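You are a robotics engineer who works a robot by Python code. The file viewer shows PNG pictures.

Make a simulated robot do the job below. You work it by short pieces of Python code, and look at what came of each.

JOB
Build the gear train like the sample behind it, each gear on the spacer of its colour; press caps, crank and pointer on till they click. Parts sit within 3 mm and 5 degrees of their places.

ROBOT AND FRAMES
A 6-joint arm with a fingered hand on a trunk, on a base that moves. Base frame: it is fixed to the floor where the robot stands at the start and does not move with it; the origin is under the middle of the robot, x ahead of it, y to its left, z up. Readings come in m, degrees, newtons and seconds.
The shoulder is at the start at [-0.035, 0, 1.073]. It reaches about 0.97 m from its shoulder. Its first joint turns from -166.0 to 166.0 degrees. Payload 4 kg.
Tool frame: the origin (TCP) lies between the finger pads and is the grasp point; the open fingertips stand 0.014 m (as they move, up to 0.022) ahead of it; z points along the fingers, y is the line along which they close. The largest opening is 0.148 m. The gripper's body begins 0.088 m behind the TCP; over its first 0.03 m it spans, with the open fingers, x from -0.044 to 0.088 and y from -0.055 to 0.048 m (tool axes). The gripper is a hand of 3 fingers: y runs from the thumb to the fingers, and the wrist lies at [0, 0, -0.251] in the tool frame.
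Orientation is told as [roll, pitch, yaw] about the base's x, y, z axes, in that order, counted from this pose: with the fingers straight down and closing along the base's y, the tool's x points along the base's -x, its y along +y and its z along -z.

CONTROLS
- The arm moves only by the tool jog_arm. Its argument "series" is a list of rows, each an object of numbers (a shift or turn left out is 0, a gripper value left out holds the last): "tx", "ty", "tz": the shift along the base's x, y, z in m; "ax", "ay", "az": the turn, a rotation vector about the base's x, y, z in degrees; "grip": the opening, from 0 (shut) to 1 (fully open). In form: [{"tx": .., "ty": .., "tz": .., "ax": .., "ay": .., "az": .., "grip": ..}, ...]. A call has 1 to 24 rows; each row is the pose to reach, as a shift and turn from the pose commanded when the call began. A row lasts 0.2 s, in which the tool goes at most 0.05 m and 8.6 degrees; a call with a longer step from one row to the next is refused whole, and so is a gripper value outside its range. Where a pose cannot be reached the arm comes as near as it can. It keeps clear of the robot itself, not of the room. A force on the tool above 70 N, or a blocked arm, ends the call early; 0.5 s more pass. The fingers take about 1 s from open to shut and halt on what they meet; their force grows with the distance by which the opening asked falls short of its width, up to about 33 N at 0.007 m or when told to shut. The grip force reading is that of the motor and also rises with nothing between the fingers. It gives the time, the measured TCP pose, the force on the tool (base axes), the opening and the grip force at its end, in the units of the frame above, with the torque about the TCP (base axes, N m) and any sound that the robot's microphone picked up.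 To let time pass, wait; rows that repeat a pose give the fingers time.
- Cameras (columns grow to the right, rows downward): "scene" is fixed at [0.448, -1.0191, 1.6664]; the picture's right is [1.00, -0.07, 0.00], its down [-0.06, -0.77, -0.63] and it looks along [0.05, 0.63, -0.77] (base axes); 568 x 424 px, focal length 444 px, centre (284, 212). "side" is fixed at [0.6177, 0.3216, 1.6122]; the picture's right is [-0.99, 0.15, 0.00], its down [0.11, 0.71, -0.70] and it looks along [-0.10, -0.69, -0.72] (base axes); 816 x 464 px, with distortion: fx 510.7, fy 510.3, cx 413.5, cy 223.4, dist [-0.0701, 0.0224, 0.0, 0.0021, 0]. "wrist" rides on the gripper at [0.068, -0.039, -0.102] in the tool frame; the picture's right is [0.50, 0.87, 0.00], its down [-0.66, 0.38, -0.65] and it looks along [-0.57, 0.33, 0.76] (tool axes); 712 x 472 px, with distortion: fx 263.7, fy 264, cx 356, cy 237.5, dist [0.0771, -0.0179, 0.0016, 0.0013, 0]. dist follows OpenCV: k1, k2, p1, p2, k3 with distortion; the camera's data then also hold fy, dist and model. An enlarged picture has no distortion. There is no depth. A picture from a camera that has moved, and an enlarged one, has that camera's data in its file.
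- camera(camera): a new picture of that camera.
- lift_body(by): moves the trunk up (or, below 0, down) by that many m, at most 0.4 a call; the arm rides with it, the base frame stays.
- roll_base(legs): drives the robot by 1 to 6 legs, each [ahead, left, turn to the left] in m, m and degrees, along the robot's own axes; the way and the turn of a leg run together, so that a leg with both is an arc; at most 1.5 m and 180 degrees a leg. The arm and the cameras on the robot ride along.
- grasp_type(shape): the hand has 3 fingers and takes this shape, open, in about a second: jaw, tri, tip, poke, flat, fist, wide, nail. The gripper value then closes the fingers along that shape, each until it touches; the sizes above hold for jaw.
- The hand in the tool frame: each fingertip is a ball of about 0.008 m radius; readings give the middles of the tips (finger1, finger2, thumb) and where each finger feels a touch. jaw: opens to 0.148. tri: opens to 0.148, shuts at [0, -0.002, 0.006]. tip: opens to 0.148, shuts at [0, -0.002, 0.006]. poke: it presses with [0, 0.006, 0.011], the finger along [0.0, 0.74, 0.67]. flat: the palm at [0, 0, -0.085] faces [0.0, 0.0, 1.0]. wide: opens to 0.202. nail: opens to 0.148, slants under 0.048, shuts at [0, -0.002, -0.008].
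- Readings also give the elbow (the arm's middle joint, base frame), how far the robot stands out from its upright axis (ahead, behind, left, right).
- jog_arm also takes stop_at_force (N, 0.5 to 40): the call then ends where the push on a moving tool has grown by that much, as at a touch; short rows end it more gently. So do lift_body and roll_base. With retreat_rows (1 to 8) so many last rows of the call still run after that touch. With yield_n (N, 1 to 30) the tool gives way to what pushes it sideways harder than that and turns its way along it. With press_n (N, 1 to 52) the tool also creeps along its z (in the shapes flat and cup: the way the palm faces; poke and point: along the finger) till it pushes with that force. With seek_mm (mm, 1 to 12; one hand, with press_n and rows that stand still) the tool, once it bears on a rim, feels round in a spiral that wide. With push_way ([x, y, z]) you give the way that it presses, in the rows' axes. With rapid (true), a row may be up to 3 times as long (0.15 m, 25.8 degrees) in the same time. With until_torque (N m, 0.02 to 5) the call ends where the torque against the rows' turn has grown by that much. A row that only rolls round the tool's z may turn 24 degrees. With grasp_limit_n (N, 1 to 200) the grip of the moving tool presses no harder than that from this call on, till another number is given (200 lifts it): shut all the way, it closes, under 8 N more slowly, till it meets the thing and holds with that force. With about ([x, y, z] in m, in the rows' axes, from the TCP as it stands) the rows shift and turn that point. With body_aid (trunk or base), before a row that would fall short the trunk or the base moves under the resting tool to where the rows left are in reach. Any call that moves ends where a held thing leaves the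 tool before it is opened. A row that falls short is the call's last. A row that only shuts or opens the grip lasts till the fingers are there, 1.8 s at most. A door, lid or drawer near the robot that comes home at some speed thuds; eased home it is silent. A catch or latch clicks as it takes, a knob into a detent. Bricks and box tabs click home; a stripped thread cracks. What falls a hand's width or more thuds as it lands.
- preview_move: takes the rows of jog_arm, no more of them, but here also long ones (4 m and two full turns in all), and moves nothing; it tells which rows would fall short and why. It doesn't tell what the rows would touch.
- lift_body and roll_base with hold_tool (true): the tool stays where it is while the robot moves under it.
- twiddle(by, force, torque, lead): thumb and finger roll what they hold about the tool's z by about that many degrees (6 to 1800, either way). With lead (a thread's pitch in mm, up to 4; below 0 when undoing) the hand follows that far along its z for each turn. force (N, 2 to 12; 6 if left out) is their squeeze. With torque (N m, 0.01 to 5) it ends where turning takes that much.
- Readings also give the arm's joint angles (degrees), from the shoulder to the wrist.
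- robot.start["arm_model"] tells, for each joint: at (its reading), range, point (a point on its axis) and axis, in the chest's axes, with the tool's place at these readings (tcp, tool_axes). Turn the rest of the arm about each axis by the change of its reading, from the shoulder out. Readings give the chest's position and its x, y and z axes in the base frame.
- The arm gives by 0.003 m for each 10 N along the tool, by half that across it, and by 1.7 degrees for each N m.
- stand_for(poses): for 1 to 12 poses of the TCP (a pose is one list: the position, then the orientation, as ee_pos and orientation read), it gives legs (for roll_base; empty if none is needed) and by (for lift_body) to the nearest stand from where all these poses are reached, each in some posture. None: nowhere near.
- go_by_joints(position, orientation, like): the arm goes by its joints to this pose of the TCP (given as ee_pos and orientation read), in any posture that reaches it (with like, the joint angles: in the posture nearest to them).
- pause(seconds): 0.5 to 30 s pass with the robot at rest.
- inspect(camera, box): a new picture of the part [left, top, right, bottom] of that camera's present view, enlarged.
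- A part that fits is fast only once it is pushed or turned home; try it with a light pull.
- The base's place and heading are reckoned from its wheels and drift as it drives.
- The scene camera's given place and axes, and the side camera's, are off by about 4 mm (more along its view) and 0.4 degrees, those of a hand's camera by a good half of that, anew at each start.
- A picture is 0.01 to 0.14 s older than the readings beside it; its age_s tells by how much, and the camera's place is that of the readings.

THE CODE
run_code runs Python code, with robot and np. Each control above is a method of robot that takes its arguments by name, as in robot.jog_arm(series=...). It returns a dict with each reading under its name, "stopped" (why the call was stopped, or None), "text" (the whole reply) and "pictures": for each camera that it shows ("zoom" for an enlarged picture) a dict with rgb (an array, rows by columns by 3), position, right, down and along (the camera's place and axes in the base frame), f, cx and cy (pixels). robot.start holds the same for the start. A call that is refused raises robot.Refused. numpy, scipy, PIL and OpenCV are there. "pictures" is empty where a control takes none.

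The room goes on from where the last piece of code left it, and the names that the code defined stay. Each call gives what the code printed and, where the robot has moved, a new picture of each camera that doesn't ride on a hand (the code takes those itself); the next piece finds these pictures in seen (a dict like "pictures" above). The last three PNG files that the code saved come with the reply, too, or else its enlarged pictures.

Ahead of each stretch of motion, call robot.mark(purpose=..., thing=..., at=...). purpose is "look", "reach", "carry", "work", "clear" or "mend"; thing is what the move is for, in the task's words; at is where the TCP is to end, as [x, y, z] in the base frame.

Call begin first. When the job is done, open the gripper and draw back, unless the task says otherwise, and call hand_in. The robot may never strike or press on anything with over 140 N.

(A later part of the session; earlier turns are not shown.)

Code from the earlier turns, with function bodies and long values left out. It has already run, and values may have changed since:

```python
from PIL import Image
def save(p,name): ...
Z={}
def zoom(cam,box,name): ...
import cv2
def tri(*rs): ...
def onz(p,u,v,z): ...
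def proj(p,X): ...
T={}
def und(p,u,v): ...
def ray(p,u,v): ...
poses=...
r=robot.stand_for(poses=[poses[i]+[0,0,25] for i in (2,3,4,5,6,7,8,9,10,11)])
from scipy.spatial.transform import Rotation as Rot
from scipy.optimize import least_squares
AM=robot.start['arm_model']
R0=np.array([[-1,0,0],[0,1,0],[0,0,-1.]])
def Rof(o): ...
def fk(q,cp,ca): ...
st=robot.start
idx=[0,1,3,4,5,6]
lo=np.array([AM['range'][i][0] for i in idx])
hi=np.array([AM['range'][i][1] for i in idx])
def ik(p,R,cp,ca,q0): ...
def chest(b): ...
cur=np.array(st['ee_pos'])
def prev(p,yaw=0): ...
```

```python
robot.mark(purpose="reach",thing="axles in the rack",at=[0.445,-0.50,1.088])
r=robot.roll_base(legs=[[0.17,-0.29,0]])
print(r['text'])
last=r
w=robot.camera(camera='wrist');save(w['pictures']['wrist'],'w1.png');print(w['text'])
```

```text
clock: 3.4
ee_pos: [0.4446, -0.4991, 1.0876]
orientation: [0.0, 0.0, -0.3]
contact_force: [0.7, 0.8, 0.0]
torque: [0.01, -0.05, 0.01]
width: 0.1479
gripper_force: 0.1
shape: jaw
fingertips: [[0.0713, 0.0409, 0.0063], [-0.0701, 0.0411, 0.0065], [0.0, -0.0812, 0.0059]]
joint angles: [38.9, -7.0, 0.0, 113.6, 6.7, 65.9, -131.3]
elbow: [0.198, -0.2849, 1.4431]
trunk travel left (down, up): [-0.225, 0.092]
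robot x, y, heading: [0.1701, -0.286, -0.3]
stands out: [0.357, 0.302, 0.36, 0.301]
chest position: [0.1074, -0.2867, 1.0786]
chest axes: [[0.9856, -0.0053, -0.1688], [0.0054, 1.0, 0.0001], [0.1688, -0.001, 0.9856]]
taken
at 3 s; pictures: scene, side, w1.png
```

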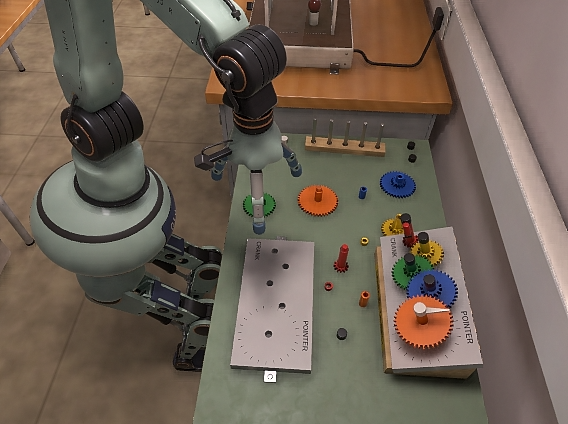

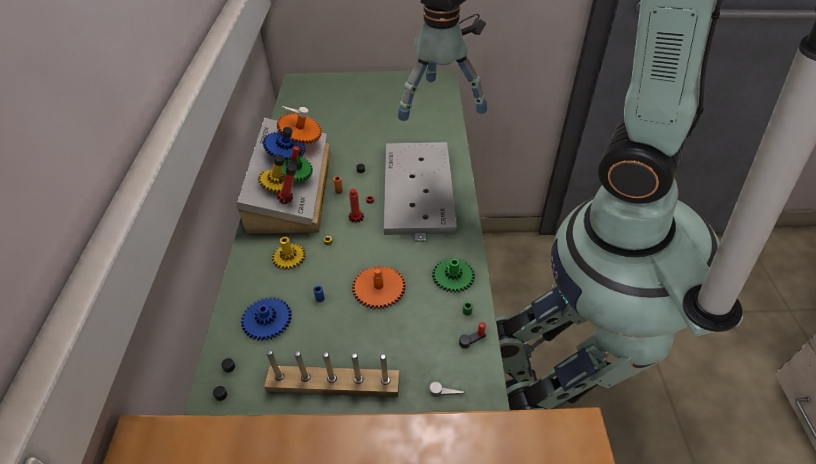

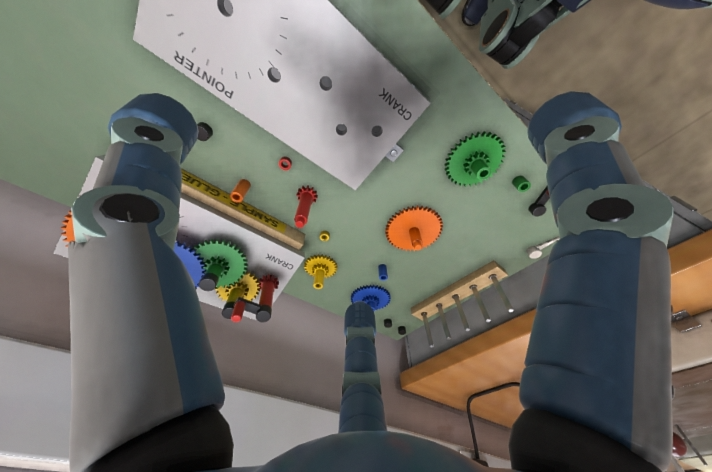

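```python
RAW={}
def raw(cam):
    RAW[cam]=robot.camera(camera=cam)['pictures'][cam];return RAW[cam]
def rawproj(p,X):
    q=np.array(X)-p['position'];c=np.array([q@p['right'],q@p['down'],q@p['along']])
    K=np.array([[p['f'],0,p['cx']],[0,p.get('fy',p['f']),p['cy']],[0,0,1]])
    uv,_=cv2.projectPoints(c[None],np.zeros(3),np.zeros(3),K,np.array(p.get('dist',np.zeros(5)),float))
    return uv[0,0]
def zat(cam,X,k=6,uv=None):
    p=RAW[cam];H,W=p['rgb'].shape[:2]
    u,v=rawproj(p,X) if uv is None else uv
    w,h=W/k,H/k
    l=int(round(np.clip(u-w/2,0,W-w-1)));t=int(round(np.clip(v-h/2,0,H-h-1)))
    return robot.inspect(camera=cam,box=[l,t,l+int(np.ceil(w)),t+int(np.ceil(h))])['pictures']['zoom']
def crop(p,uv,s=60,out=200):
    M=np.array([[out/(2*s),0,out/2-uv[0]*out/(2*s)],[0,out/(2*s),out/2-uv[1]*out/(2*s)]])
    return cv2.warpAffine(p['rgb'],M,(out,out),flags=cv2.INTER_CUBIC),M
def sheet(ims,name,cols=6):
    h,w=ims[0].shape[:2]
    rows=(len(ims)+cols-1)//cols
    A=np.zeros((rows*h,min(cols,len(ims))*w,3),np.uint8)
    for i,im in enumerate(ims): A[i//cols*h:(i//cols+1)*h,i%cols*w:(i%cols+1)*w]=im
    Image.fromarray(A).save(name)
for c in ('scene','side','wrist'): raw(c)
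T['g_y']=np.array([0.771,-0.394,0.866]);T['cap2']=np.array([0.8791,-0.1032,0.816]);T['cap3']=np.array([0.8698,-0.1544,0.8158])
names=['h1','h2','h3','h4','h5','sp_r','sp_y','sp_g','sp_b','sp_o','g_y','g_g','g_b','g_r','g_o','cap1','cap2','cap3','a1','a2','a3','a4','a5','crank']
V={}
for c in ('scene','side','wrist'):
    ims=[]
    for n in names:
        p=zat(c,T[n]);V[(c,n)]=p
        im,M=crop(p,proj(p,T[n]));cv2.putText(im,n,(3,14),0,0.5,(255,255,255),1);ims.append(im)
    sheet(ims,c+'_sheet.png')
print({k:v for k,v in p.items() if k!='rgb'})
```

```text
{'position': array([ 0.3768, -0.5389,  1.1898]), 'right': array([-0.4964,  0.8682,  0.001 ]), 'down': array([0.6574, 0.3751, 0.6535]), 'along': array([ 0.5669,  0.325 , -0.7569]), 'f': 1617.3, 'cx': -736.2, 'cy': 388.0, 'age_s': 0.02}
at 3 s; pictures: scene_sheet.png, side_sheet.png, wrist_sheet.png
```

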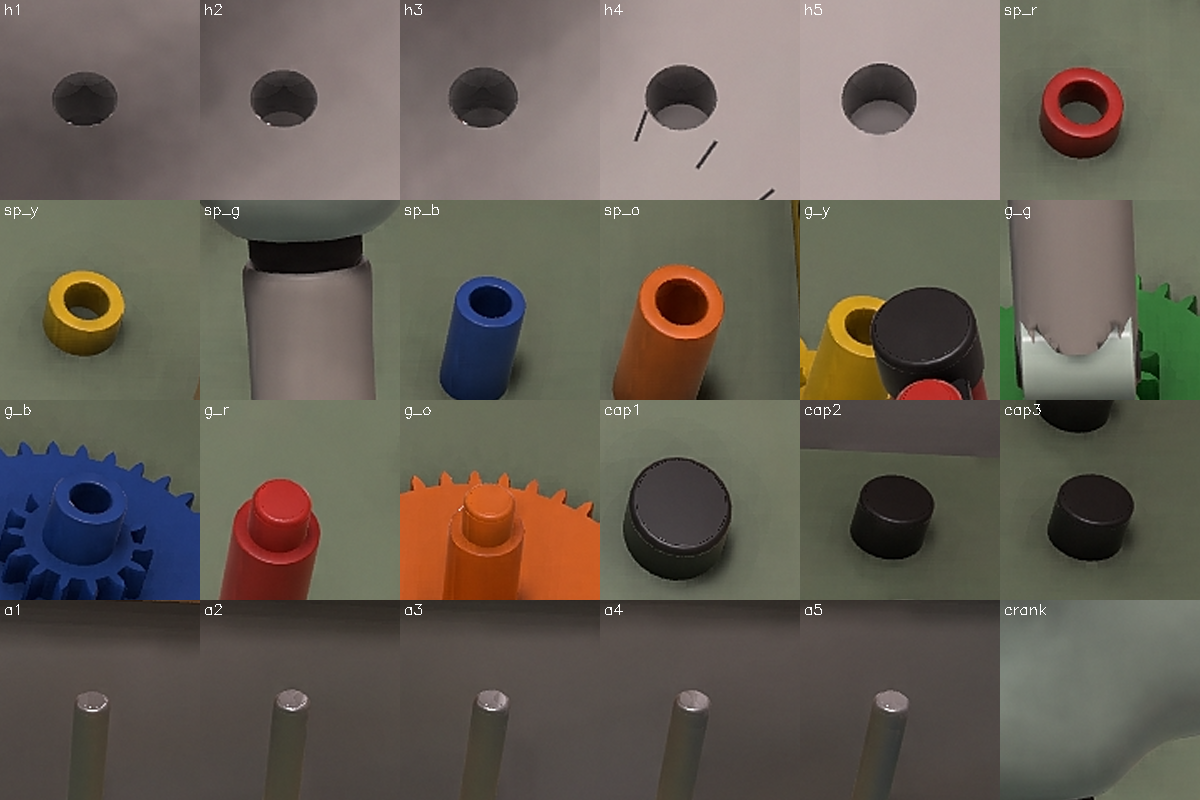

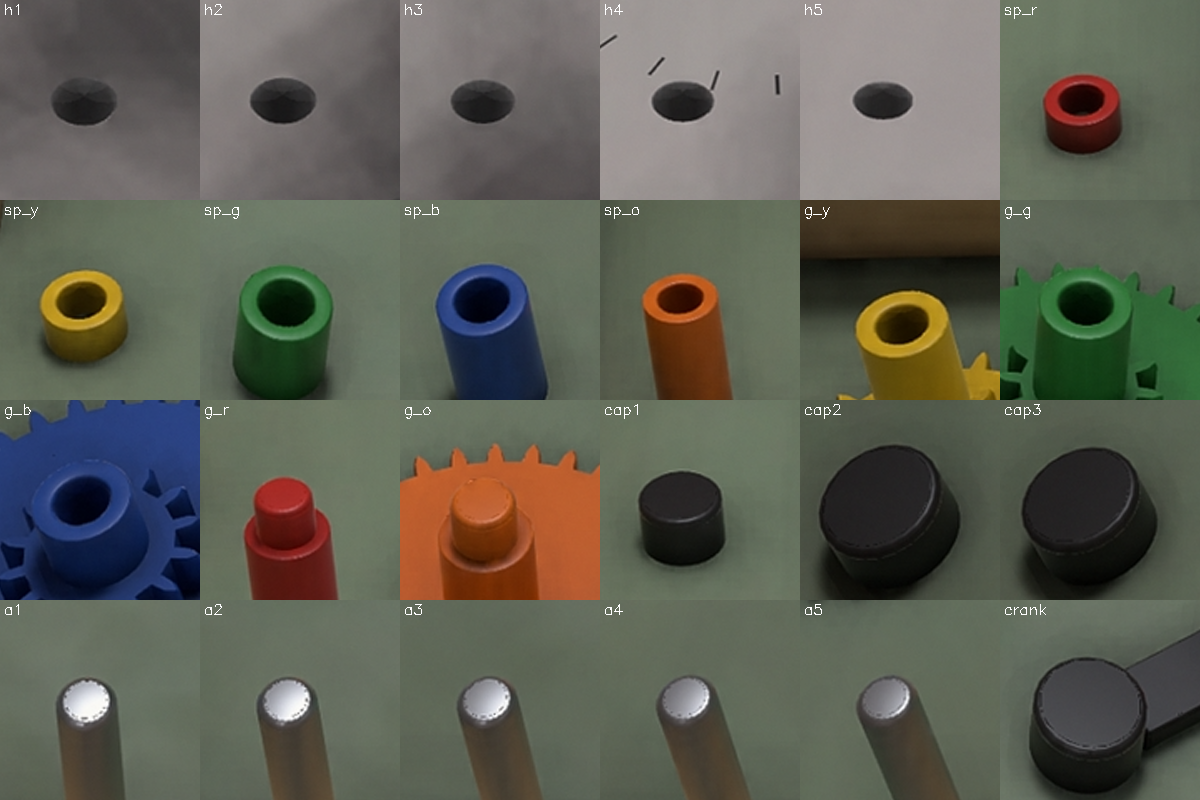

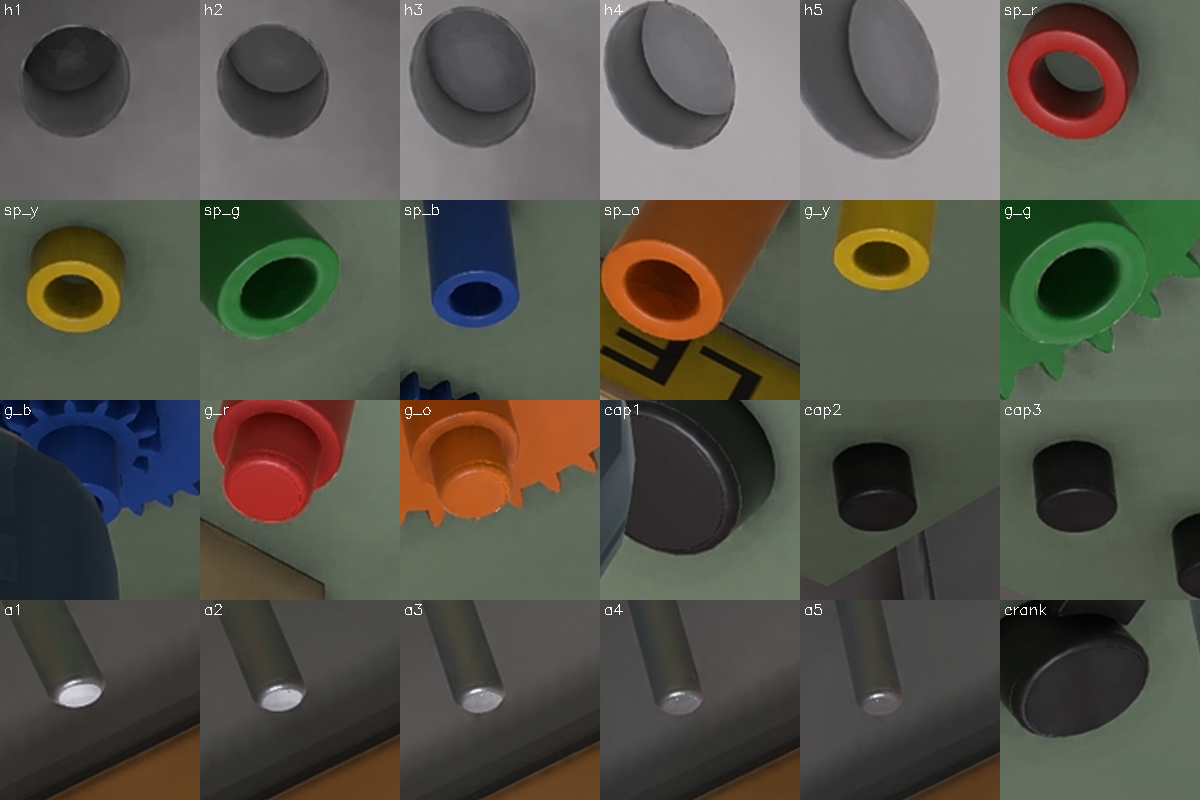

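```python
from scipy.ndimage import map_coordinates,gaussian_filter
def projN(p,X):
    q=np.atleast_2d(X)-p['position'];w=q@p['along']
    return np.stack([p['cx']+p['f']*(q@p['right'])/w,p['cy']+p['f']*(q@p['down'])/w],-1)
def circ(X,r,n=72,a=None):
    a=np.linspace(0,2*np.pi,n,endpoint=False) if a is None else a
    return np.array(X)+r*np.stack([np.cos(a),np.sin(a),0*a],-1)
def fitcirc(p,X,r,win=0.0012,sign=1,fixr=False,arc=None,it=3):
    im=gaussian_filter(p['rgb'].astype(float),(0.8,0.8,0));X=np.array(X,float)
    a=np.linspace(0,2*np.pi,90,endpoint=False) if arc is None else np.radians(np.linspace(arc[0],arc[1],70))
    for k in range(it):
        ds=np.linspace(-win,win,41);pts=[];ws=[]
        for aa in a:
            e=np.array([np.cos(aa),np.sin(aa),0]);P=X+np.outer(r+ds,e);uv=projN(p,P)
            pr=np.stack([map_coordinates(im[...,c],[uv[:,1],uv[:,0]],order=1,mode='nearest') for c in range(3)],-1)
            g=np.gradient(pr,axis=0)
            g=np.linalg.norm(g,axis=1) if sign==0 else sign*g.sum(1)
            g=g*np.exp(-0.5*(ds/win)**2)
            i=int(np.argmax(g))
            if 0<i<40 and g[i]>0:
                o=0.5*(g[i-1]-g[i+1])/(g[i-1]-2*g[i]+g[i+1]-1e-9)
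                pts.append(X[:2]+e[:2]*(r+ds[i]+o*(ds[1]-ds[0])))
        pts=np.array(pts)
        f=lambda x:(np.linalg.norm(pts-x[:2],axis=1)-(r if fixr else x[2]))*1e3
        s=least_squares(f,[X[0],X[1],r],loss='cauchy',f_scale=0.08)
        X[:2]=s.x[:2];r=r if fixr else s.x[2];win*=0.65
    return X,r,np.median(np.abs(s.fun))
def draw(p,curves,uv,s=60,out=200,txt=''):
    im,M=crop(p,uv,s,out);im=im.copy()
    for C in curves:
        q=projN(p,C)@M[:,:2].T+M[:,2]
        for a in q: cv2.circle(im,(int(round(a[0]*16)),int(round(a[1]*16))),8,(0,255,255),-1,cv2.LINE_AA,4)
    cv2.putText(im,txt,(3,14),0,0.5,(255,255,255),1);return im
G={'scene':dict(h1=(85,98),h2=(283,98),h3=(483,97),h4=(681,97),h5=(879,98),sp_r=(1083,102),sp_y=(86,300),sp_b=(490,302),sp_o=(681,301),g_b=(90,498)),
'side':dict(h1=(84,101),h2=(283,101),h3=(483,101),h4=(683,101),h5=(883,100),sp_r=(1081,100),sp_y=(81,300),sp_g=(286,301),sp_b=(481,300),sp_o=(680,298),g_y=(901,324),g_g=(1085,302),g_b=(81,500)),
'wrist':dict(h1=(75,81),h2=(273,81),h3=(473,77),h4=(670,75),h5=(865,68),sp_r=(1068,84),sp_y=(74,297),sp_g=(279,288),sp_b=(475,298),sp_o=(662,290),g_y=(882,258),g_g=(1077,283))}
OBS=[]
def addobs(view,n,p,uv,w=1.0):
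    OBS.append(dict(view=view,n=n,xy=np.array([(uv[0]-p['cx'])/p['f'],(uv[1]-p['cy'])/p['f']]),pos=np.array(p['position']),R=np.stack([p['right'],p['down'],p['along']],1),w=w))
for c in G:
    ims=[]
    for n,(u,v) in G[c].items():
        p=V[(c,n)];uv=proj(p,T[n])+(np.array([u%200,v%200])-100)*0.6
        X,rr,e=fitcirc(p,onz(p,*uv,T[n][2]),0.0073 if n[0]=='h' else 0.0047,sign=0 if (c=='wrist' and n[0]=='h') else 1,win=0.0009)
        print(c,n,X,round(rr*2e3,2),round(e,3))
        addobs(c if c!='wrist' else 'w1',n,p,proj(p,X))
        ims.append(draw(p,[circ(X,rr,24)],uv,txt=n))
    sheet(ims,c+'_sheet.png')
```

```text
scene h1 [ 0.4688 -0.4468  0.826 ] 14.83 0.019
scene h2 [ 0.4905 -0.4891  0.8256] 14.9 0.018
scene h3 [ 0.4533 -0.5298  0.8261] 14.87 0.023
scene h4 [ 0.4759 -0.5855  0.8259] 14.93 0.017
scene h5 [ 0.4445 -0.6453  0.8262] 14.97 0.016
scene sp_r [ 0.5813 -0.5382  0.8148] 10.98 0.034
scene sp_y [ 0.6821 -0.4246  0.8145] 10.76 0.027
scene sp_b [ 0.7041 -0.2801  0.8346] 10.65 0.024
scene sp_o [ 0.6502 -0.582   0.8443] 10.9 0.022
scene g_b [ 0.8059 -0.246   0.8369] 10.68 0.034
side h1 [ 0.476  -0.4479  0.826 ] 14.66 0.023
side h2 [ 0.4981 -0.4904  0.8256] 14.81 0.017
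side h3 [ 0.461  -0.5311  0.8261] 14.78 0.014
side h4 [ 0.4841 -0.5867  0.8259] 14.75 0.016
side h5 [ 0.4531 -0.6466  0.8262] 14.73 0.013
side sp_r [ 0.5895 -0.5388  0.8148] 10.57 0.025
side sp_y [ 0.6896 -0.4254  0.8145] 10.76 0.022
side sp_g [ 0.4359 -0.2072  0.8272] 10.93 0.026
side sp_b [ 0.7104 -0.2804  0.8346] 10.84 0.022
side sp_o [ 0.6589 -0.5833  0.8443] 10.64 0.027
side g_y [ 0.7705 -0.3872  0.866 ] 10.77 0.028
side g_g [ 0.4451 -0.2936  0.8513] 10.93 0.027
side g_b [ 0.8119 -0.2476  0.8369] 10.91 0.031
wrist h1 [ 0.472  -0.4518  0.826 ] 14.68 0.028
wrist h2 [ 0.494  -0.4943  0.8256] 15.01 0.032
wrist h3 [ 0.4564 -0.5348  0.8261] 15.09 0.015
wrist h4 [ 0.4793 -0.5904  0.8259] 15.06 0.016
wrist h5 [ 0.4478 -0.65    0.8262] 15.03 0.017
wrist sp_r [ 0.5854 -0.5431  0.8148] 11.13 0.041
wrist sp_y [ 0.6871 -0.4295  0.8145] 10.79 0.027
wrist sp_g [ 0.4334 -0.2119  0.8272] 10.85 0.026
wrist sp_b [ 0.7089 -0.2844  0.8346] 10.61 0.025
wrist sp_o [ 0.6553 -0.5874  0.8443] 10.92 0.021
wrist g_y [ 0.7612 -0.4025  0.866 ] 10.55 0.029
wrist g_g [ 0.4418 -0.2985  0.8513] 10.97 0.033
at 3 s; pictures: scene_sheet.png, side_sheet.png, wrist_sheet.png
```

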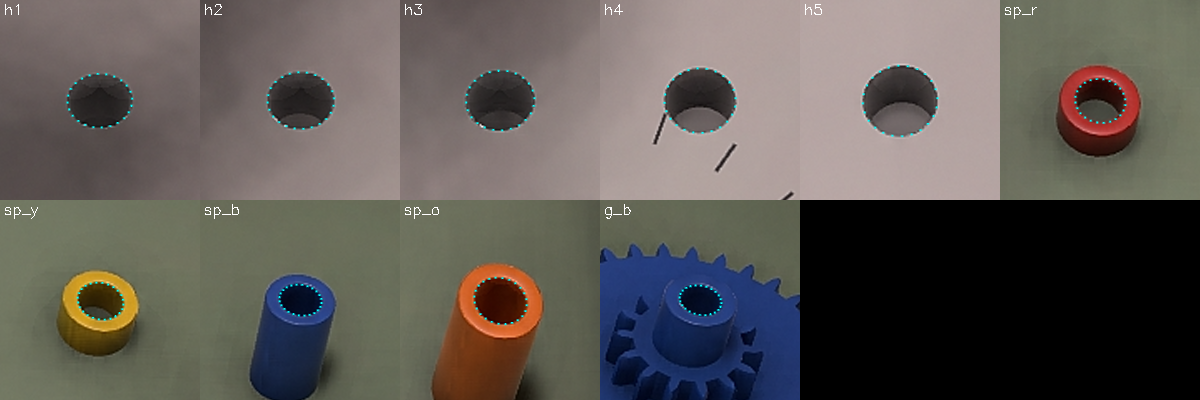

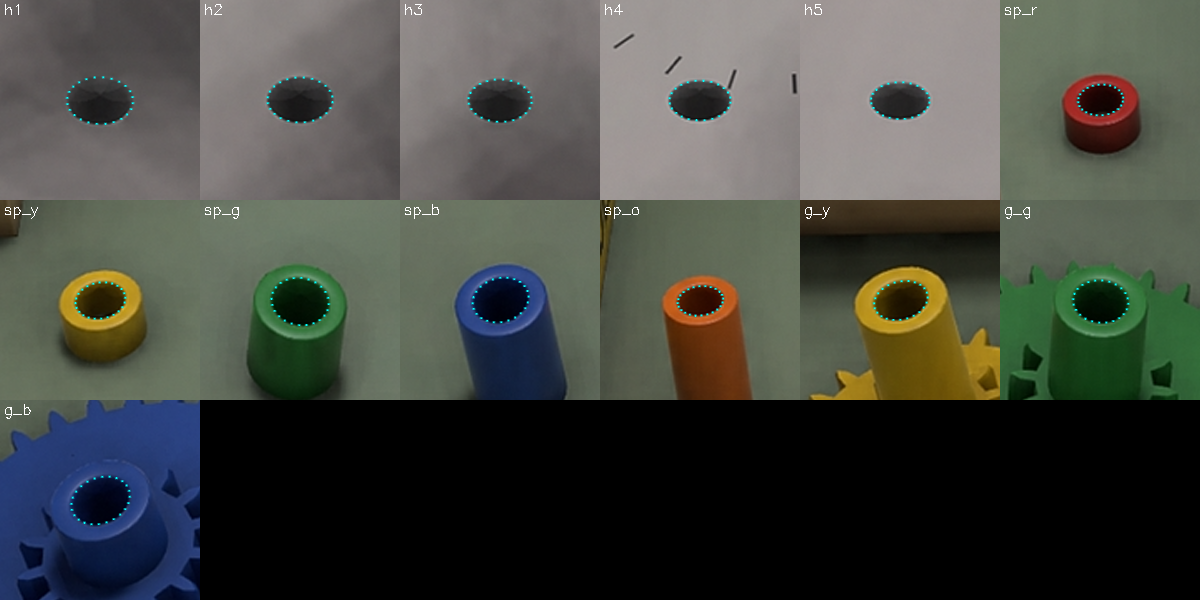

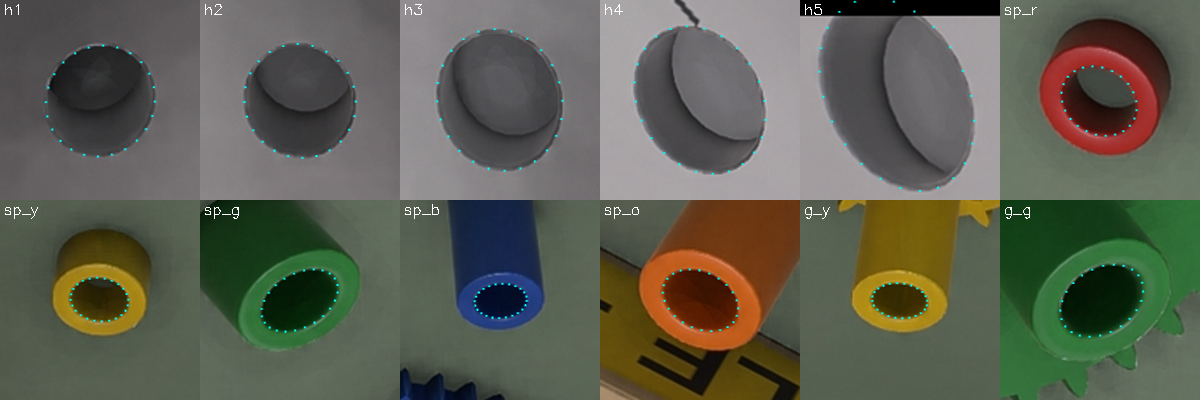

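```python
def tips(r): return np.array(r['ee_pos'])+np.array(r['fingertips'])@Rof(r['orientation']).T
TP=tips(last);print(TP)
ims=[]
for c in ('scene','side'):
    for i in range(3):
        p=zat(c,TP[i]);V[(c,'tip%d'%i)]=p
        ims.append(draw(p,[TP[i][None]],proj(p,TP[i]),s=100,out=400,txt=c+str(i)))
sheet(ims,'tips.png',3)
ims=[]
for i in range(3):
    p=zat('wrist',TP[i],k=3);V[('wrist','tip%d'%i)]=p
    ims.append(draw(p,[TP[i][None]],proj(p,TP[i]),s=220,out=400,txt=str(i)))
sheet(ims,'tipsw.png',3)
```

```text
[[ 0.3735 -0.4578  1.0813]
 [ 0.5149 -0.4584  1.0811]
 [ 0.4442 -0.5803  1.0817]]
at 3 s; pictures: tips.png, tipsw.png
```

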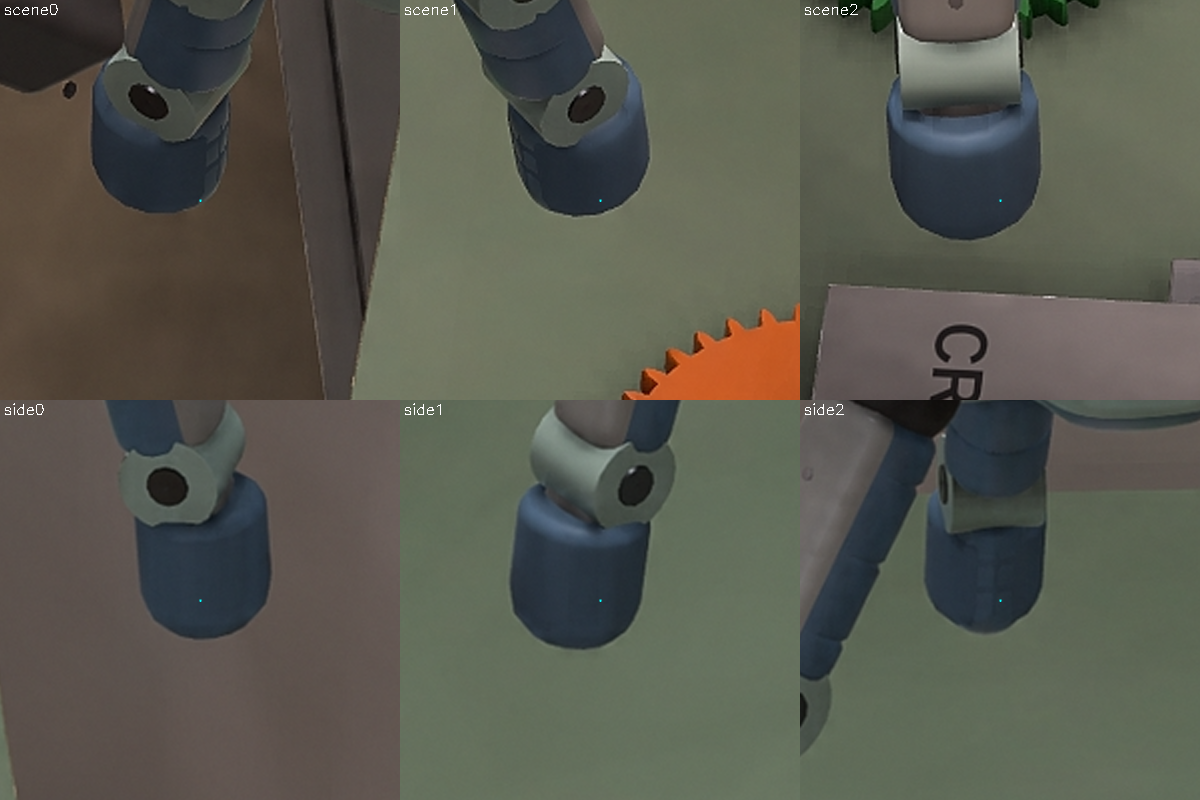

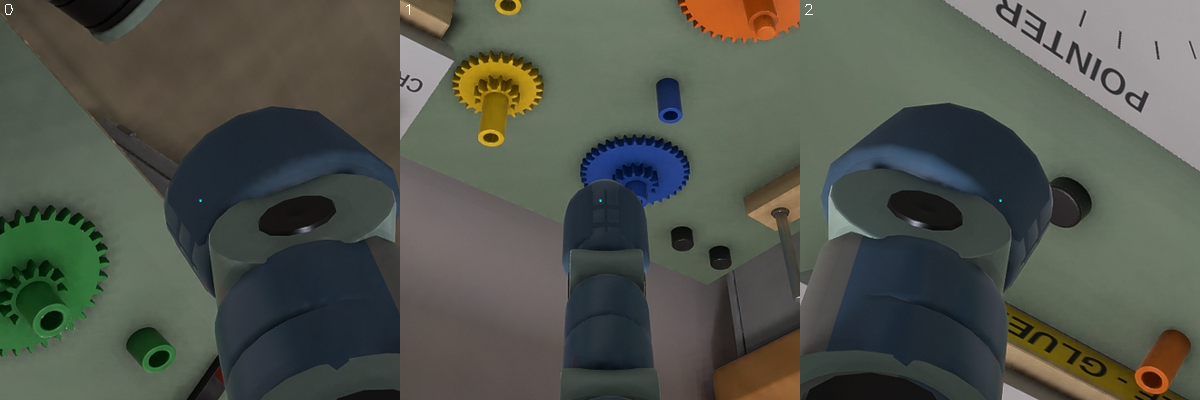

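```python
HANDS={'w1':last}
PINS=[]
def addpin(cam,hv,i,p,uv,j=0):
    PINS.append(dict(view=cam if cam!='wrist' else hv,hv=hv,i=i,j=j,xy=np.array([(uv[0]-p['cx'])/p['f'],(uv[1]-p['cy'])/p['f']]),pos=np.array(p['position']),R=np.stack([p['right'],p['down'],p['along']],1)))
for cam,i,u,v,s in [('scene',0,148.5,101.5,.5),('scene',1,185.5,103,.5),('side',0,167.5,86,.5),('side',1,235.5,85,.5),('wrist',0,297,215,1.1),('wrist',2,125,212,1.1)]:
    p=V[(cam,'tip%d'%i)];addpin(cam,'w1',i,p,proj(p,TP[i])+(np.array([u,v])-200)*s)
for c,g in {'scene':dict(a1=(92,701),a2=(292,699),a3=(492,700),a4=(693,700),a5=(891,700)),'side':dict(a1=(86,701),a2=(287,700),a3=(487,699),a4=(686,698),a5=(886,698)),'wrist':dict(a1=(80,694),a2=(282,698),a3=(482,700),a4=(680,703),a5=(880,704))}.items():
    for n,(u,v) in g.items():
        p=V[(c,n)];addobs(c if c!='wrist' else 'w1',n,p,proj(p,T[n])+(np.array([u%200,v%200])-100)*0.6,w=0.4)
CAL={}
def rv(v): return Rot.from_rotvec(v).as_matrix()
def BA(verbose=True):
    pn=sorted({o['n'] for o in OBS});hv=sorted(HANDS)
    x0=np.r_[np.zeros(18),[0.002,0.009,-0.022],np.zeros(6*len(hv)),np.concatenate([P.get(n,T.get(n)) for n in pn])]
    def un(x):
        return dict(scene=x[:6],side=x[6:12],wrist=x[12:18],pin=x[18:21],h={k:x[21+6*i:27+6*i] for i,k in enumerate(hv)},P={n:x[21+6*len(hv)+3*i:24+6*len(hv)+3*i] for i,n in enumerate(pn)})
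    def cam(c,o):
        if o['view'] in('scene','side'):
            d=c[o['view']];return o['pos']+d[:3],o['R']@rv(d[3:])
        d=c['wrist'];h=c['h'][o['view']];t=np.array(HANDS[o['view']]['ee_pos']);Q=rv(h[3:])
        return t+h[:3]+Q@(o['pos']+o['R']@d[:3]-t),Q@o['R']@rv(d[3:])
    def f(x,det=False):
        c=un(x);res=[];D=[]
        for o in OBS:
            pos,R=cam(c,o);q=R.T@(c['P'][o['n']]-pos);e=(q[:2]/q[2]-o['xy'])*q[2]
            res+=list(e/0.0001*o['w']);D.append((o['view'],o['n'],np.round(e*1e3,2)))
        for o in PINS:
            pos,R=cam(c,o);r=HANDS[o['hv']];h=c['h'][o['hv']];Rt=rv(h[3:])@Rof(r['orientation']);t=np.array(r['ee_pos'])+h[:3]
            ft=np.array(r['fingertips'][o['i']]);e=np.r_[ft[:2]/np.linalg.norm(ft[:2]),0];tt=np.cross([0,0,1],e)
            sg=np.sign((Rt@tt)@(pos-t-Rt@ft))
            X=t+Rt@(ft+e*c['pin'][0]+sg*tt*c['pin'][1]+np.array([0,0,c['pin'][2]]))
            q=R.T@(X-pos);e=(q[:2]/q[2]-o['xy'])*q[2]
            res+=list(e/0.0003);D.append((o['view'],'pin%d'%o['i'],np.round(e*1e3,2)))
        for k in('scene','side'): res+=list(c[k][:3]/0.005)+list(c[k][3:]/np.radians(0.4))
        res+=list(c['wrist'][:3]/0.002)+list(c['wrist'][3:]/np.radians(0.2))
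        for k in hv: res+=list(c['h'][k][:3]/0.0003)+list(c['h'][k][3:]/np.radians(0.08))
        for grp in (['h1','h2','h3','h4','h5'],['a1','a2','a3','a4','a5'],['sp_r','sp_y']):
            z=np.array([c['P'][n][2] for n in grp]);res+=list((z-z.mean())/0.0001)
        res+=EXTRA(c)
        return D if det else np.array(res)
    s=least_squares(f,x0,loss='soft_l1',x_scale=1e-3)
    c=un(s.x);CAL.update(c);P.update(c['P'])
    sd=un(np.sqrt(np.diag(np.linalg.inv(s.jac.T@s.jac))))
    if verbose:
        for k in('scene','side','wrist'): print(k,c[k][:3]*1e3,np.degrees(c[k][3:]),'sd',sd[k][:3]*1e3)
        print('pin',c['pin']*1e3)
        for k in hv: print(k,c['h'][k][:3]*1e3,np.degrees(c['h'][k][3:]))
        for n in pn: print(n,c['P'][n],np.round(sd['P'][n]*1e3,1))
        print([d for d in f(s.x,True) if np.abs(d[2]).max()>0.25 or 'pin' in d[1]])
P={}
EXTRA=lambda c:[]
BA()
```

```text
scene [ 1.5244 -2.4397  4.3005] [-0.3034  0.22   -0.2849] sd [1.6586 2.9402 3.2955]
side [ 0.1442 -3.2736 -0.2023] [-0.0359  0.077   0.3986] sd [2.1677 4.5441 3.0192]
wrist [-1.0134  1.1722  2.332 ] [ 0.0832  0.0004 -0.0364] sd [0.3288 1.8018 1.9043]
pin [ -3.4362   8.0128 -25.1434]
w1 [-0.0058  0.0178 -0.011 ] [-0.0138  0.0065  0.0072]
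a1 [ 0.6056 -0.0854  0.9015] [1.3 2.4 3.4]
a2 [ 0.6497 -0.094   0.9015] [1.5 2.3 3.4]
a3 [ 0.6938 -0.1026  0.9015] [1.7 2.3 3.4]
a4 [ 0.738  -0.1112  0.9015] [1.9 2.3 3.4]
a5 [ 0.782  -0.1198  0.9015] [2.1 2.3 3.4]
g_b [ 0.8116 -0.2517  0.8378] [2.1 1.7 3.7]
g_g [ 0.4441 -0.2974  0.8484] [0.6 1.2 3.6]
g_y [ 0.7711 -0.3995  0.8578] [1.9 1.1 3.6]
h1 [ 0.4744 -0.4517  0.8238] [0.5 0.6 3.7]
h2 [ 0.4963 -0.4942  0.8238] [0.6 0.5 3.7]
h3 [ 0.4589 -0.5349  0.8238] [0.5 0.6 3.7]
h4 [ 0.4818 -0.5906  0.8238] [0.6 0.7 3.7]
h5 [ 0.4503 -0.6506  0.8239] [0.7 1.  3.7]
sp_b [ 0.7101 -0.2849  0.8338] [1.6 1.4 3.7]
sp_g [ 0.4356 -0.2107  0.8243] [0.8 1.6 3.7]
sp_o [ 0.6567 -0.5872  0.844 ] [1.3 0.9 3.6]
sp_r [ 0.5877 -0.5431  0.8134] [1.  0.7 3.7]
sp_y [ 0.6885 -0.4297  0.8138] [1.4 0.9 3.7]
[('scene', 'pin0', array([-0.19,  0.04])), ('scene', 'pin1', array([0.12, 0.37])), ('side', 'pin0', array([ 0.07, -0.03])), ('side', 'pin1', array([-0.12, -0.19])), ('w1', 'pin0', array([ 0.05, -0.06])), ('w1', 'pin2', array([0.2 , 0.35]))]
at 3 s; pictures: none, as the robot has not moved
```

```python
CMD=dict(p=np.array(last['ee_pos']),R=Rof(last['orientation']),g=1.0)
def brief(r):
    print({k:r[k] for k in ('clock','ee_pos','orientation','contact_force','torque','width','gripper_force','stopped') if k in r})
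    ex=[l for l in r['text'].split('\n') if not l.startswith(('clock','ee_pos','orientation','contact_force','torque','width','gripper_force','shape','elbow','trunk travel','robot x','stands out','chest'))]
    print('   ',' | '.join(ex))
def mkrows(way,yaw=None,grip=None,step=0.045,n=None,gspan=(0,1),yspan=(0,1),R=None,blend=0.03):
    pts=[CMD['p']]+[np.array(w,float) for w in way]
    # polyline with rounded corners
    path=[pts[0]]
    for i in range(1,len(pts)-1):
        a,b,c=pts[i-1],pts[i],pts[i+1]
        la,lc=np.linalg.norm(b-a),np.linalg.norm(c-b)
        s=b+(a-b)/la*min(blend,la*0.45);e=b+(c-b)/lc*min(blend,lc*0.45)
        for t in np.linspace(0,1,9): path.append((1-t)**2*s+2*t*(1-t)*b+t*t*e)
    path.append(pts[-1]);path=np.array(path)
    L=np.r_[0,np.cumsum(np.linalg.norm(np.diff(path,axis=0),axis=1))]
    Rg=R if R is not None else (CMD['R'] if yaw is None else Rof([0,0,yaw]))
    w=Rot.from_matrix(Rg@CMD['R'].T).as_rotvec(degrees=True)
    def build(n):
        v=np.minimum(np.minimum(np.arange(1,n+1)/2.5,np.arange(n,0,-1)/3.5),1.0);u=np.cumsum(v)/v.sum()
        rows=[]
        for k,t in enumerate(u):
            p=np.array([np.interp(t*L[-1],L,path[:,j]) for j in range(3)])-CMD['p'] if L[-1]>1e-9 else np.zeros(3)
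            a=w*np.clip((t-yspan[0])/(yspan[1]-yspan[0]),0,1)
            row=dict(tx=p[0],ty=p[1],tz=p[2],ax=a[0],ay=a[1],az=a[2])
            if grip is not None: row['grip']=CMD['g']+(grip-CMD['g'])*np.clip((t-gspan[0])/(gspan[1]-gspan[0]),0,1)
            rows.append({k:float(x) for k,x in row.items()})
        return rows
    def ok(rows):
        A=np.array([[0]*6]+[[r[k] for k in('tx','ty','tz','ax','ay','az')] for r in rows]);d=np.diff(A,axis=0)
        return np.linalg.norm(d[:,:3],axis=1).max()<=step and np.linalg.norm(d[:,3:],axis=1).max()<=8.3
    if n is None:
        n=1
        while not ok(build(n)): n+=1
    assert n<=24,n
    return build(n),pts[-1],Rg
def move(way,yaw=None,grip=None,check=True,pre=None,kw={},**k):
    global last
    rows,pe,Rg=mkrows(way,yaw,grip,**k)
    if pre: rows=pre+rows
    if check:
        t=robot.preview_move(series=rows)['text']
        if not t.startswith('every row'): print(t);raise RuntimeError('reach')
    r=robot.jog_arm(series=rows,**kw);last=r
    if grip is not None: CMD['g']=grip
    if r['stopped'] or 'press_n' in kw or 'yield_n' in kw: CMD['p']=np.array(r['ee_pos']);CMD['R']=Rg
    else: CMD['p']=pe;CMD['R']=Rg
    brief(r);print('    cmd',CMD['p'],'err mm',(np.array(r['ee_pos'])-CMD['p'])*1e3)
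    return r
robot.mark(purpose="reach",thing="axle",at=[0.782,-0.12,0.89])
move([[0.76,-0.145,0.975],[0.782,-0.1198,0.94]],yaw=-35,grip=0.2)
save(raw('wrist'),'w.png');raw('scene');raw('side')
save(zat('side',[0.782,-0.12,0.96],k=3),'sd.png');save(zat('scene',[0.782,-0.12,0.96],k=4),'sc.png')
```

```text
{'clock': 6.6, 'ee_pos': [0.7816, -0.1212, 0.9403], 'orientation': [-0.2, 0.2, -35.1], 'contact_force': [1.2, 0.1, -0.5], 'torque': [-0.01, 0.0, -0.03], 'width': 0.0273, 'gripper_force': 0.1, 'stopped': None}
    fingertips: [[0.0116, 0.0074, 0.0018], [-0.0118, 0.0065, 0.0012], [-0.0002, -0.0139, 0.0038]] | joint angles: [-15.5, 45.1, 0.0, 53.4, -2.7, 72.5, -39.2] | joints allow a turn about the tool's z of: [210.0, -130.0]
    cmd [ 0.782  -0.1198  0.94  ] err mm [-0.4 -1.4  0.3]
at 7 s; pictures: scene, side, w.png, sd.png, sc.png
```

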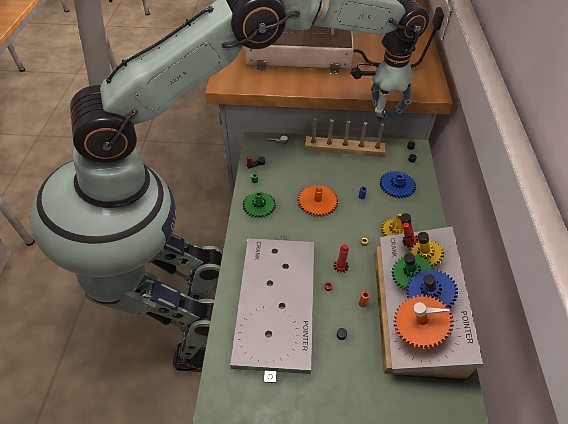

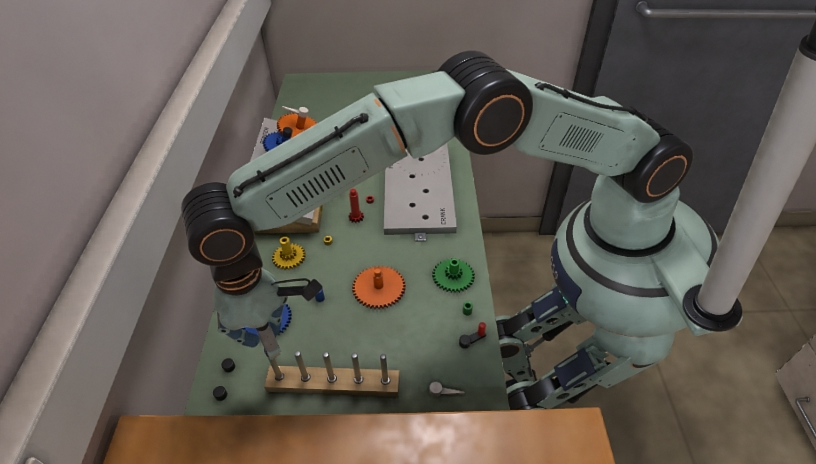

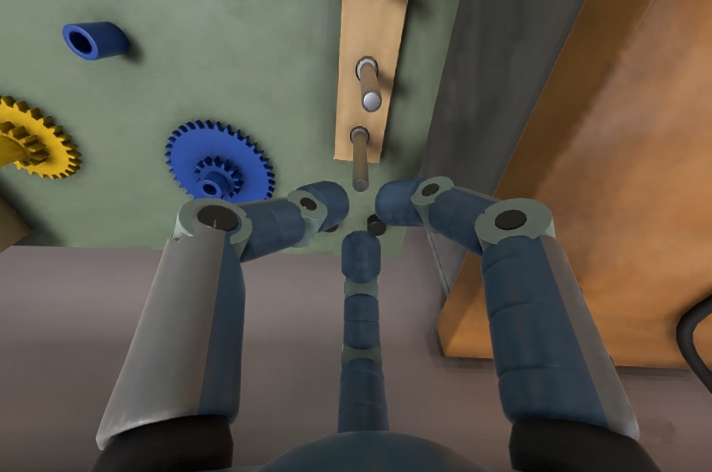

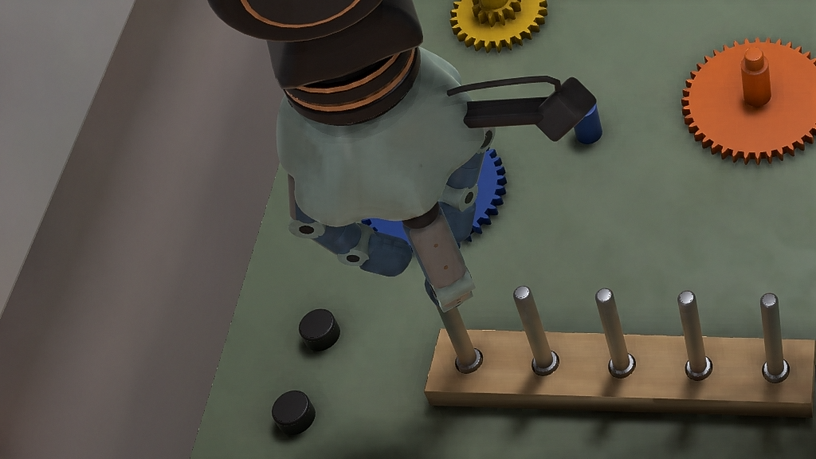

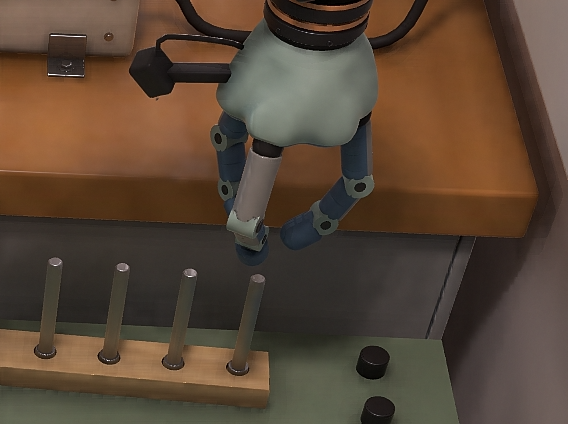

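```python
tcp=np.array(last['ee_pos']);TP=tips(last)
def corr(p,cam,hv=None):
    q=dict(p);R=np.stack([p['right'],p['down'],p['along']],1)
    d=CAL[cam]
    if cam=='wrist': q['position']=np.array(p['position'])+R@d[:3]
    else: q['position']=np.array(p['position'])+d[:3]
    R=R@rv(d[3:]);q['right'],q['down'],q['along']=R.T
    return q
def zc(cam,X,k=6):
    p=zat(cam,None,k,uv=rawproj(corr(RAW[cam],cam),X));return p,corr(p,cam)
def show(cam,X,curves,name,k=6):
    p,q=zc(cam,X,k);im=p['rgb'].copy()
    for C in curves:
        for a in projN(q,C): cv2.circle(im,(int(round(a[0]*16)),int(round(a[1]*16))),14,(0,255,255),-1,cv2.LINE_AA,4)
    Image.fromarray(im).save(name);return p,q
cv=[TP,circ(P['a5'],0.005,16),tcp[None]]
pw,qw=show('wrist',tcp+[0,0,-0.012],cv,'w.png',k=4)
ps,qs=show('scene',tcp+[0,0,0.01],cv,'sc.png')
pd,qd=show('side',tcp+[0,0,0.01],cv,'sd.png')
```

```text
at 7 s; pictures: w.png, sc.png, sd.png
```

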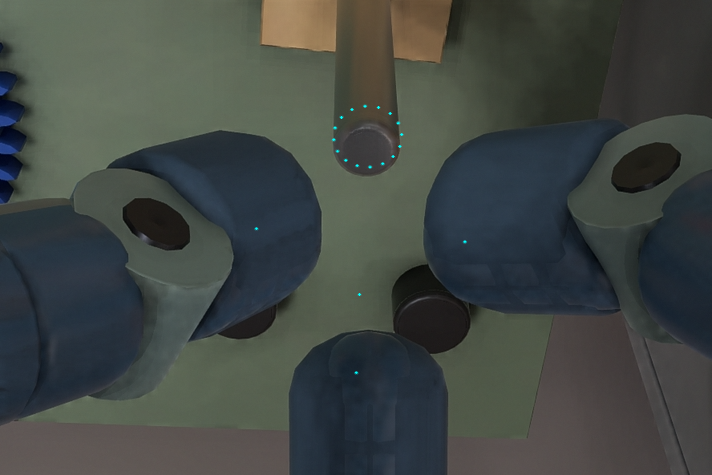

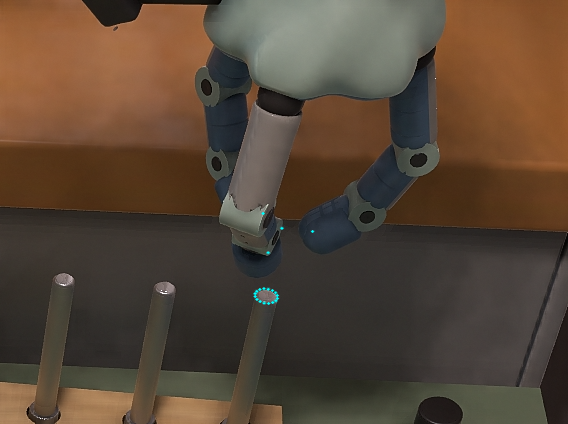

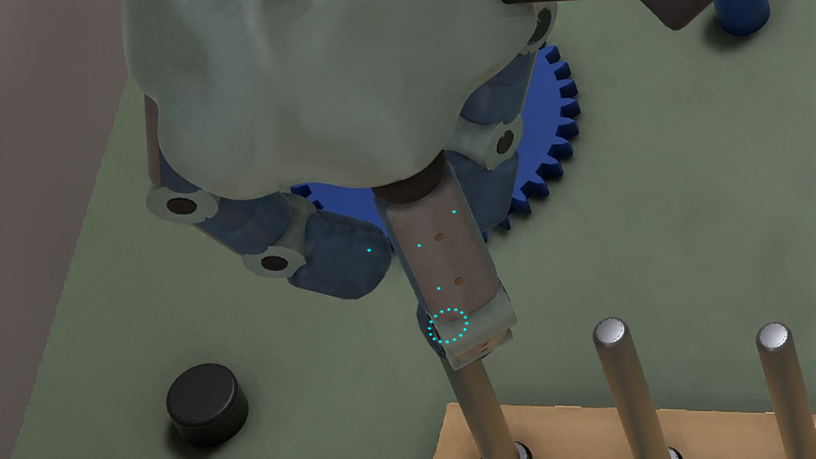

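```python
for i in range(3):
    w=robot.camera(camera='wrist');p=w['pictures']['wrist'];print(p['position'],p['right'],p['down'],p['along'],[k for k in w if k!='pictures'])
def mount(p,r):
    R=Rof(r['orientation']);return R.T@(p['position']-r['ee_pos']),R.T@np.stack([p['right'],p['down'],p['along']],1)
print(mount(p,last))
r=robot.pause(seconds=0.5);brief(r)
p=raw('wrist');print(p['position']);print(mount(p,r));last=r
print(mount(V[('wrist','h1')],HANDS['w1']))
```

```text
[ 0.7033 -0.1146  1.0427] [ 0.0866  0.9963 -0.0004] [ 0.7576 -0.0656  0.6493] [ 0.6469 -0.0566 -0.7605] ['stopped', 'text', 'taken']
[ 0.7033 -0.1146  1.0427] [ 0.0866  0.9963 -0.0004] [ 0.7576 -0.0656  0.6493] [ 0.6469 -0.0566 -0.7605] ['stopped', 'text', 'taken']
[ 0.7033 -0.1146  1.0427] [ 0.0866  0.9963 -0.0004] [ 0.7576 -0.0656  0.6493] [ 0.6469 -0.0566 -0.7605] ['stopped', 'text', 'taken']
(array([ 0.0682, -0.04  , -0.102 ]), array([[ 0.502 , -0.6553, -0.5645],
       [ 0.8649,  0.3797,  0.3283],
       [-0.0009, -0.6529,  0.7574]]))
{'clock': 7.1, 'ee_pos': [0.7818, -0.1212, 0.9405], 'orientation': [-0.1, 0.1, -35.1], 'contact_force': [0.5, 0.1, -0.1], 'torque': [0.04, 0.0, 0.01], 'width': 0.0302, 'gripper_force': 0.1, 'stopped': None}
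    mean force: [-0.06, 0.26, -0.19] | fingertips: [[0.0186, 0.0113, 0.007], [-0.0194, 0.0106, 0.0063], [0.0, -0.0239, 0.0062]] | joint angles: [-15.5, 45.0, 0.0, 53.5, -2.7, 72.4, -39.2]
[ 0.7034 -0.1148  1.0427]
(array([ 0.068, -0.04 , -0.102]), array([[ 0.5025, -0.6556, -0.5636],
       [ 0.8646,  0.38  ,  0.3286],
       [-0.0012, -0.6524,  0.7578]]))
(array([ 0.0676, -0.0402, -0.1022]), array([[ 0.5009, -0.6554, -0.5652],
       [ 0.8656,  0.3785,  0.328 ],
       [-0.001 , -0.6535,  0.7569]]))
at 7 s; pictures: scene, side
```

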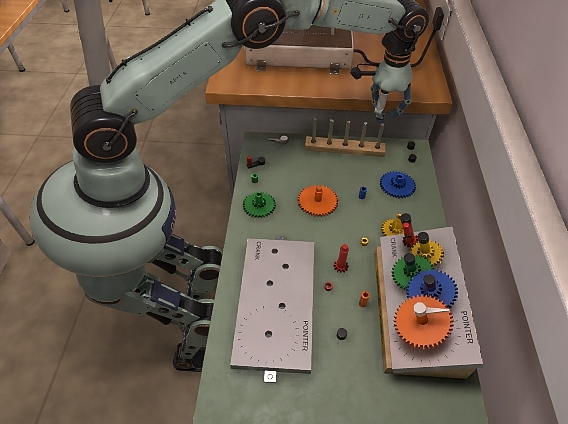

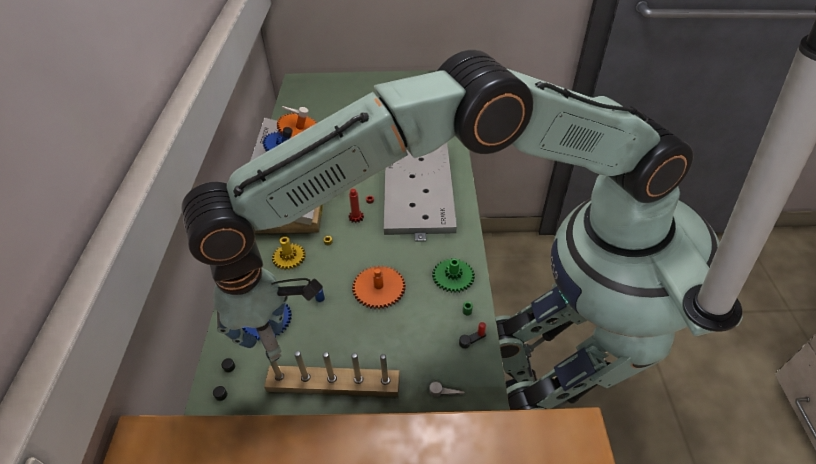

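```python
tcp=np.array(last['ee_pos']);TP=tips(last)
cv=[TP,circ(P['a5'],0.005,16),tcp[None]]
pw,qw=show('wrist',tcp+[0,0,-0.012],cv,'w.png',k=3)
ps,qs=show('scene',tcp+[0,0,0.01],cv,'sc.png')
pd,qd=show('side',tcp+[0,0,0.01],cv,'sd.png')
```

```text
at 7 s; pictures: w.png, sc.png, sd.png
```

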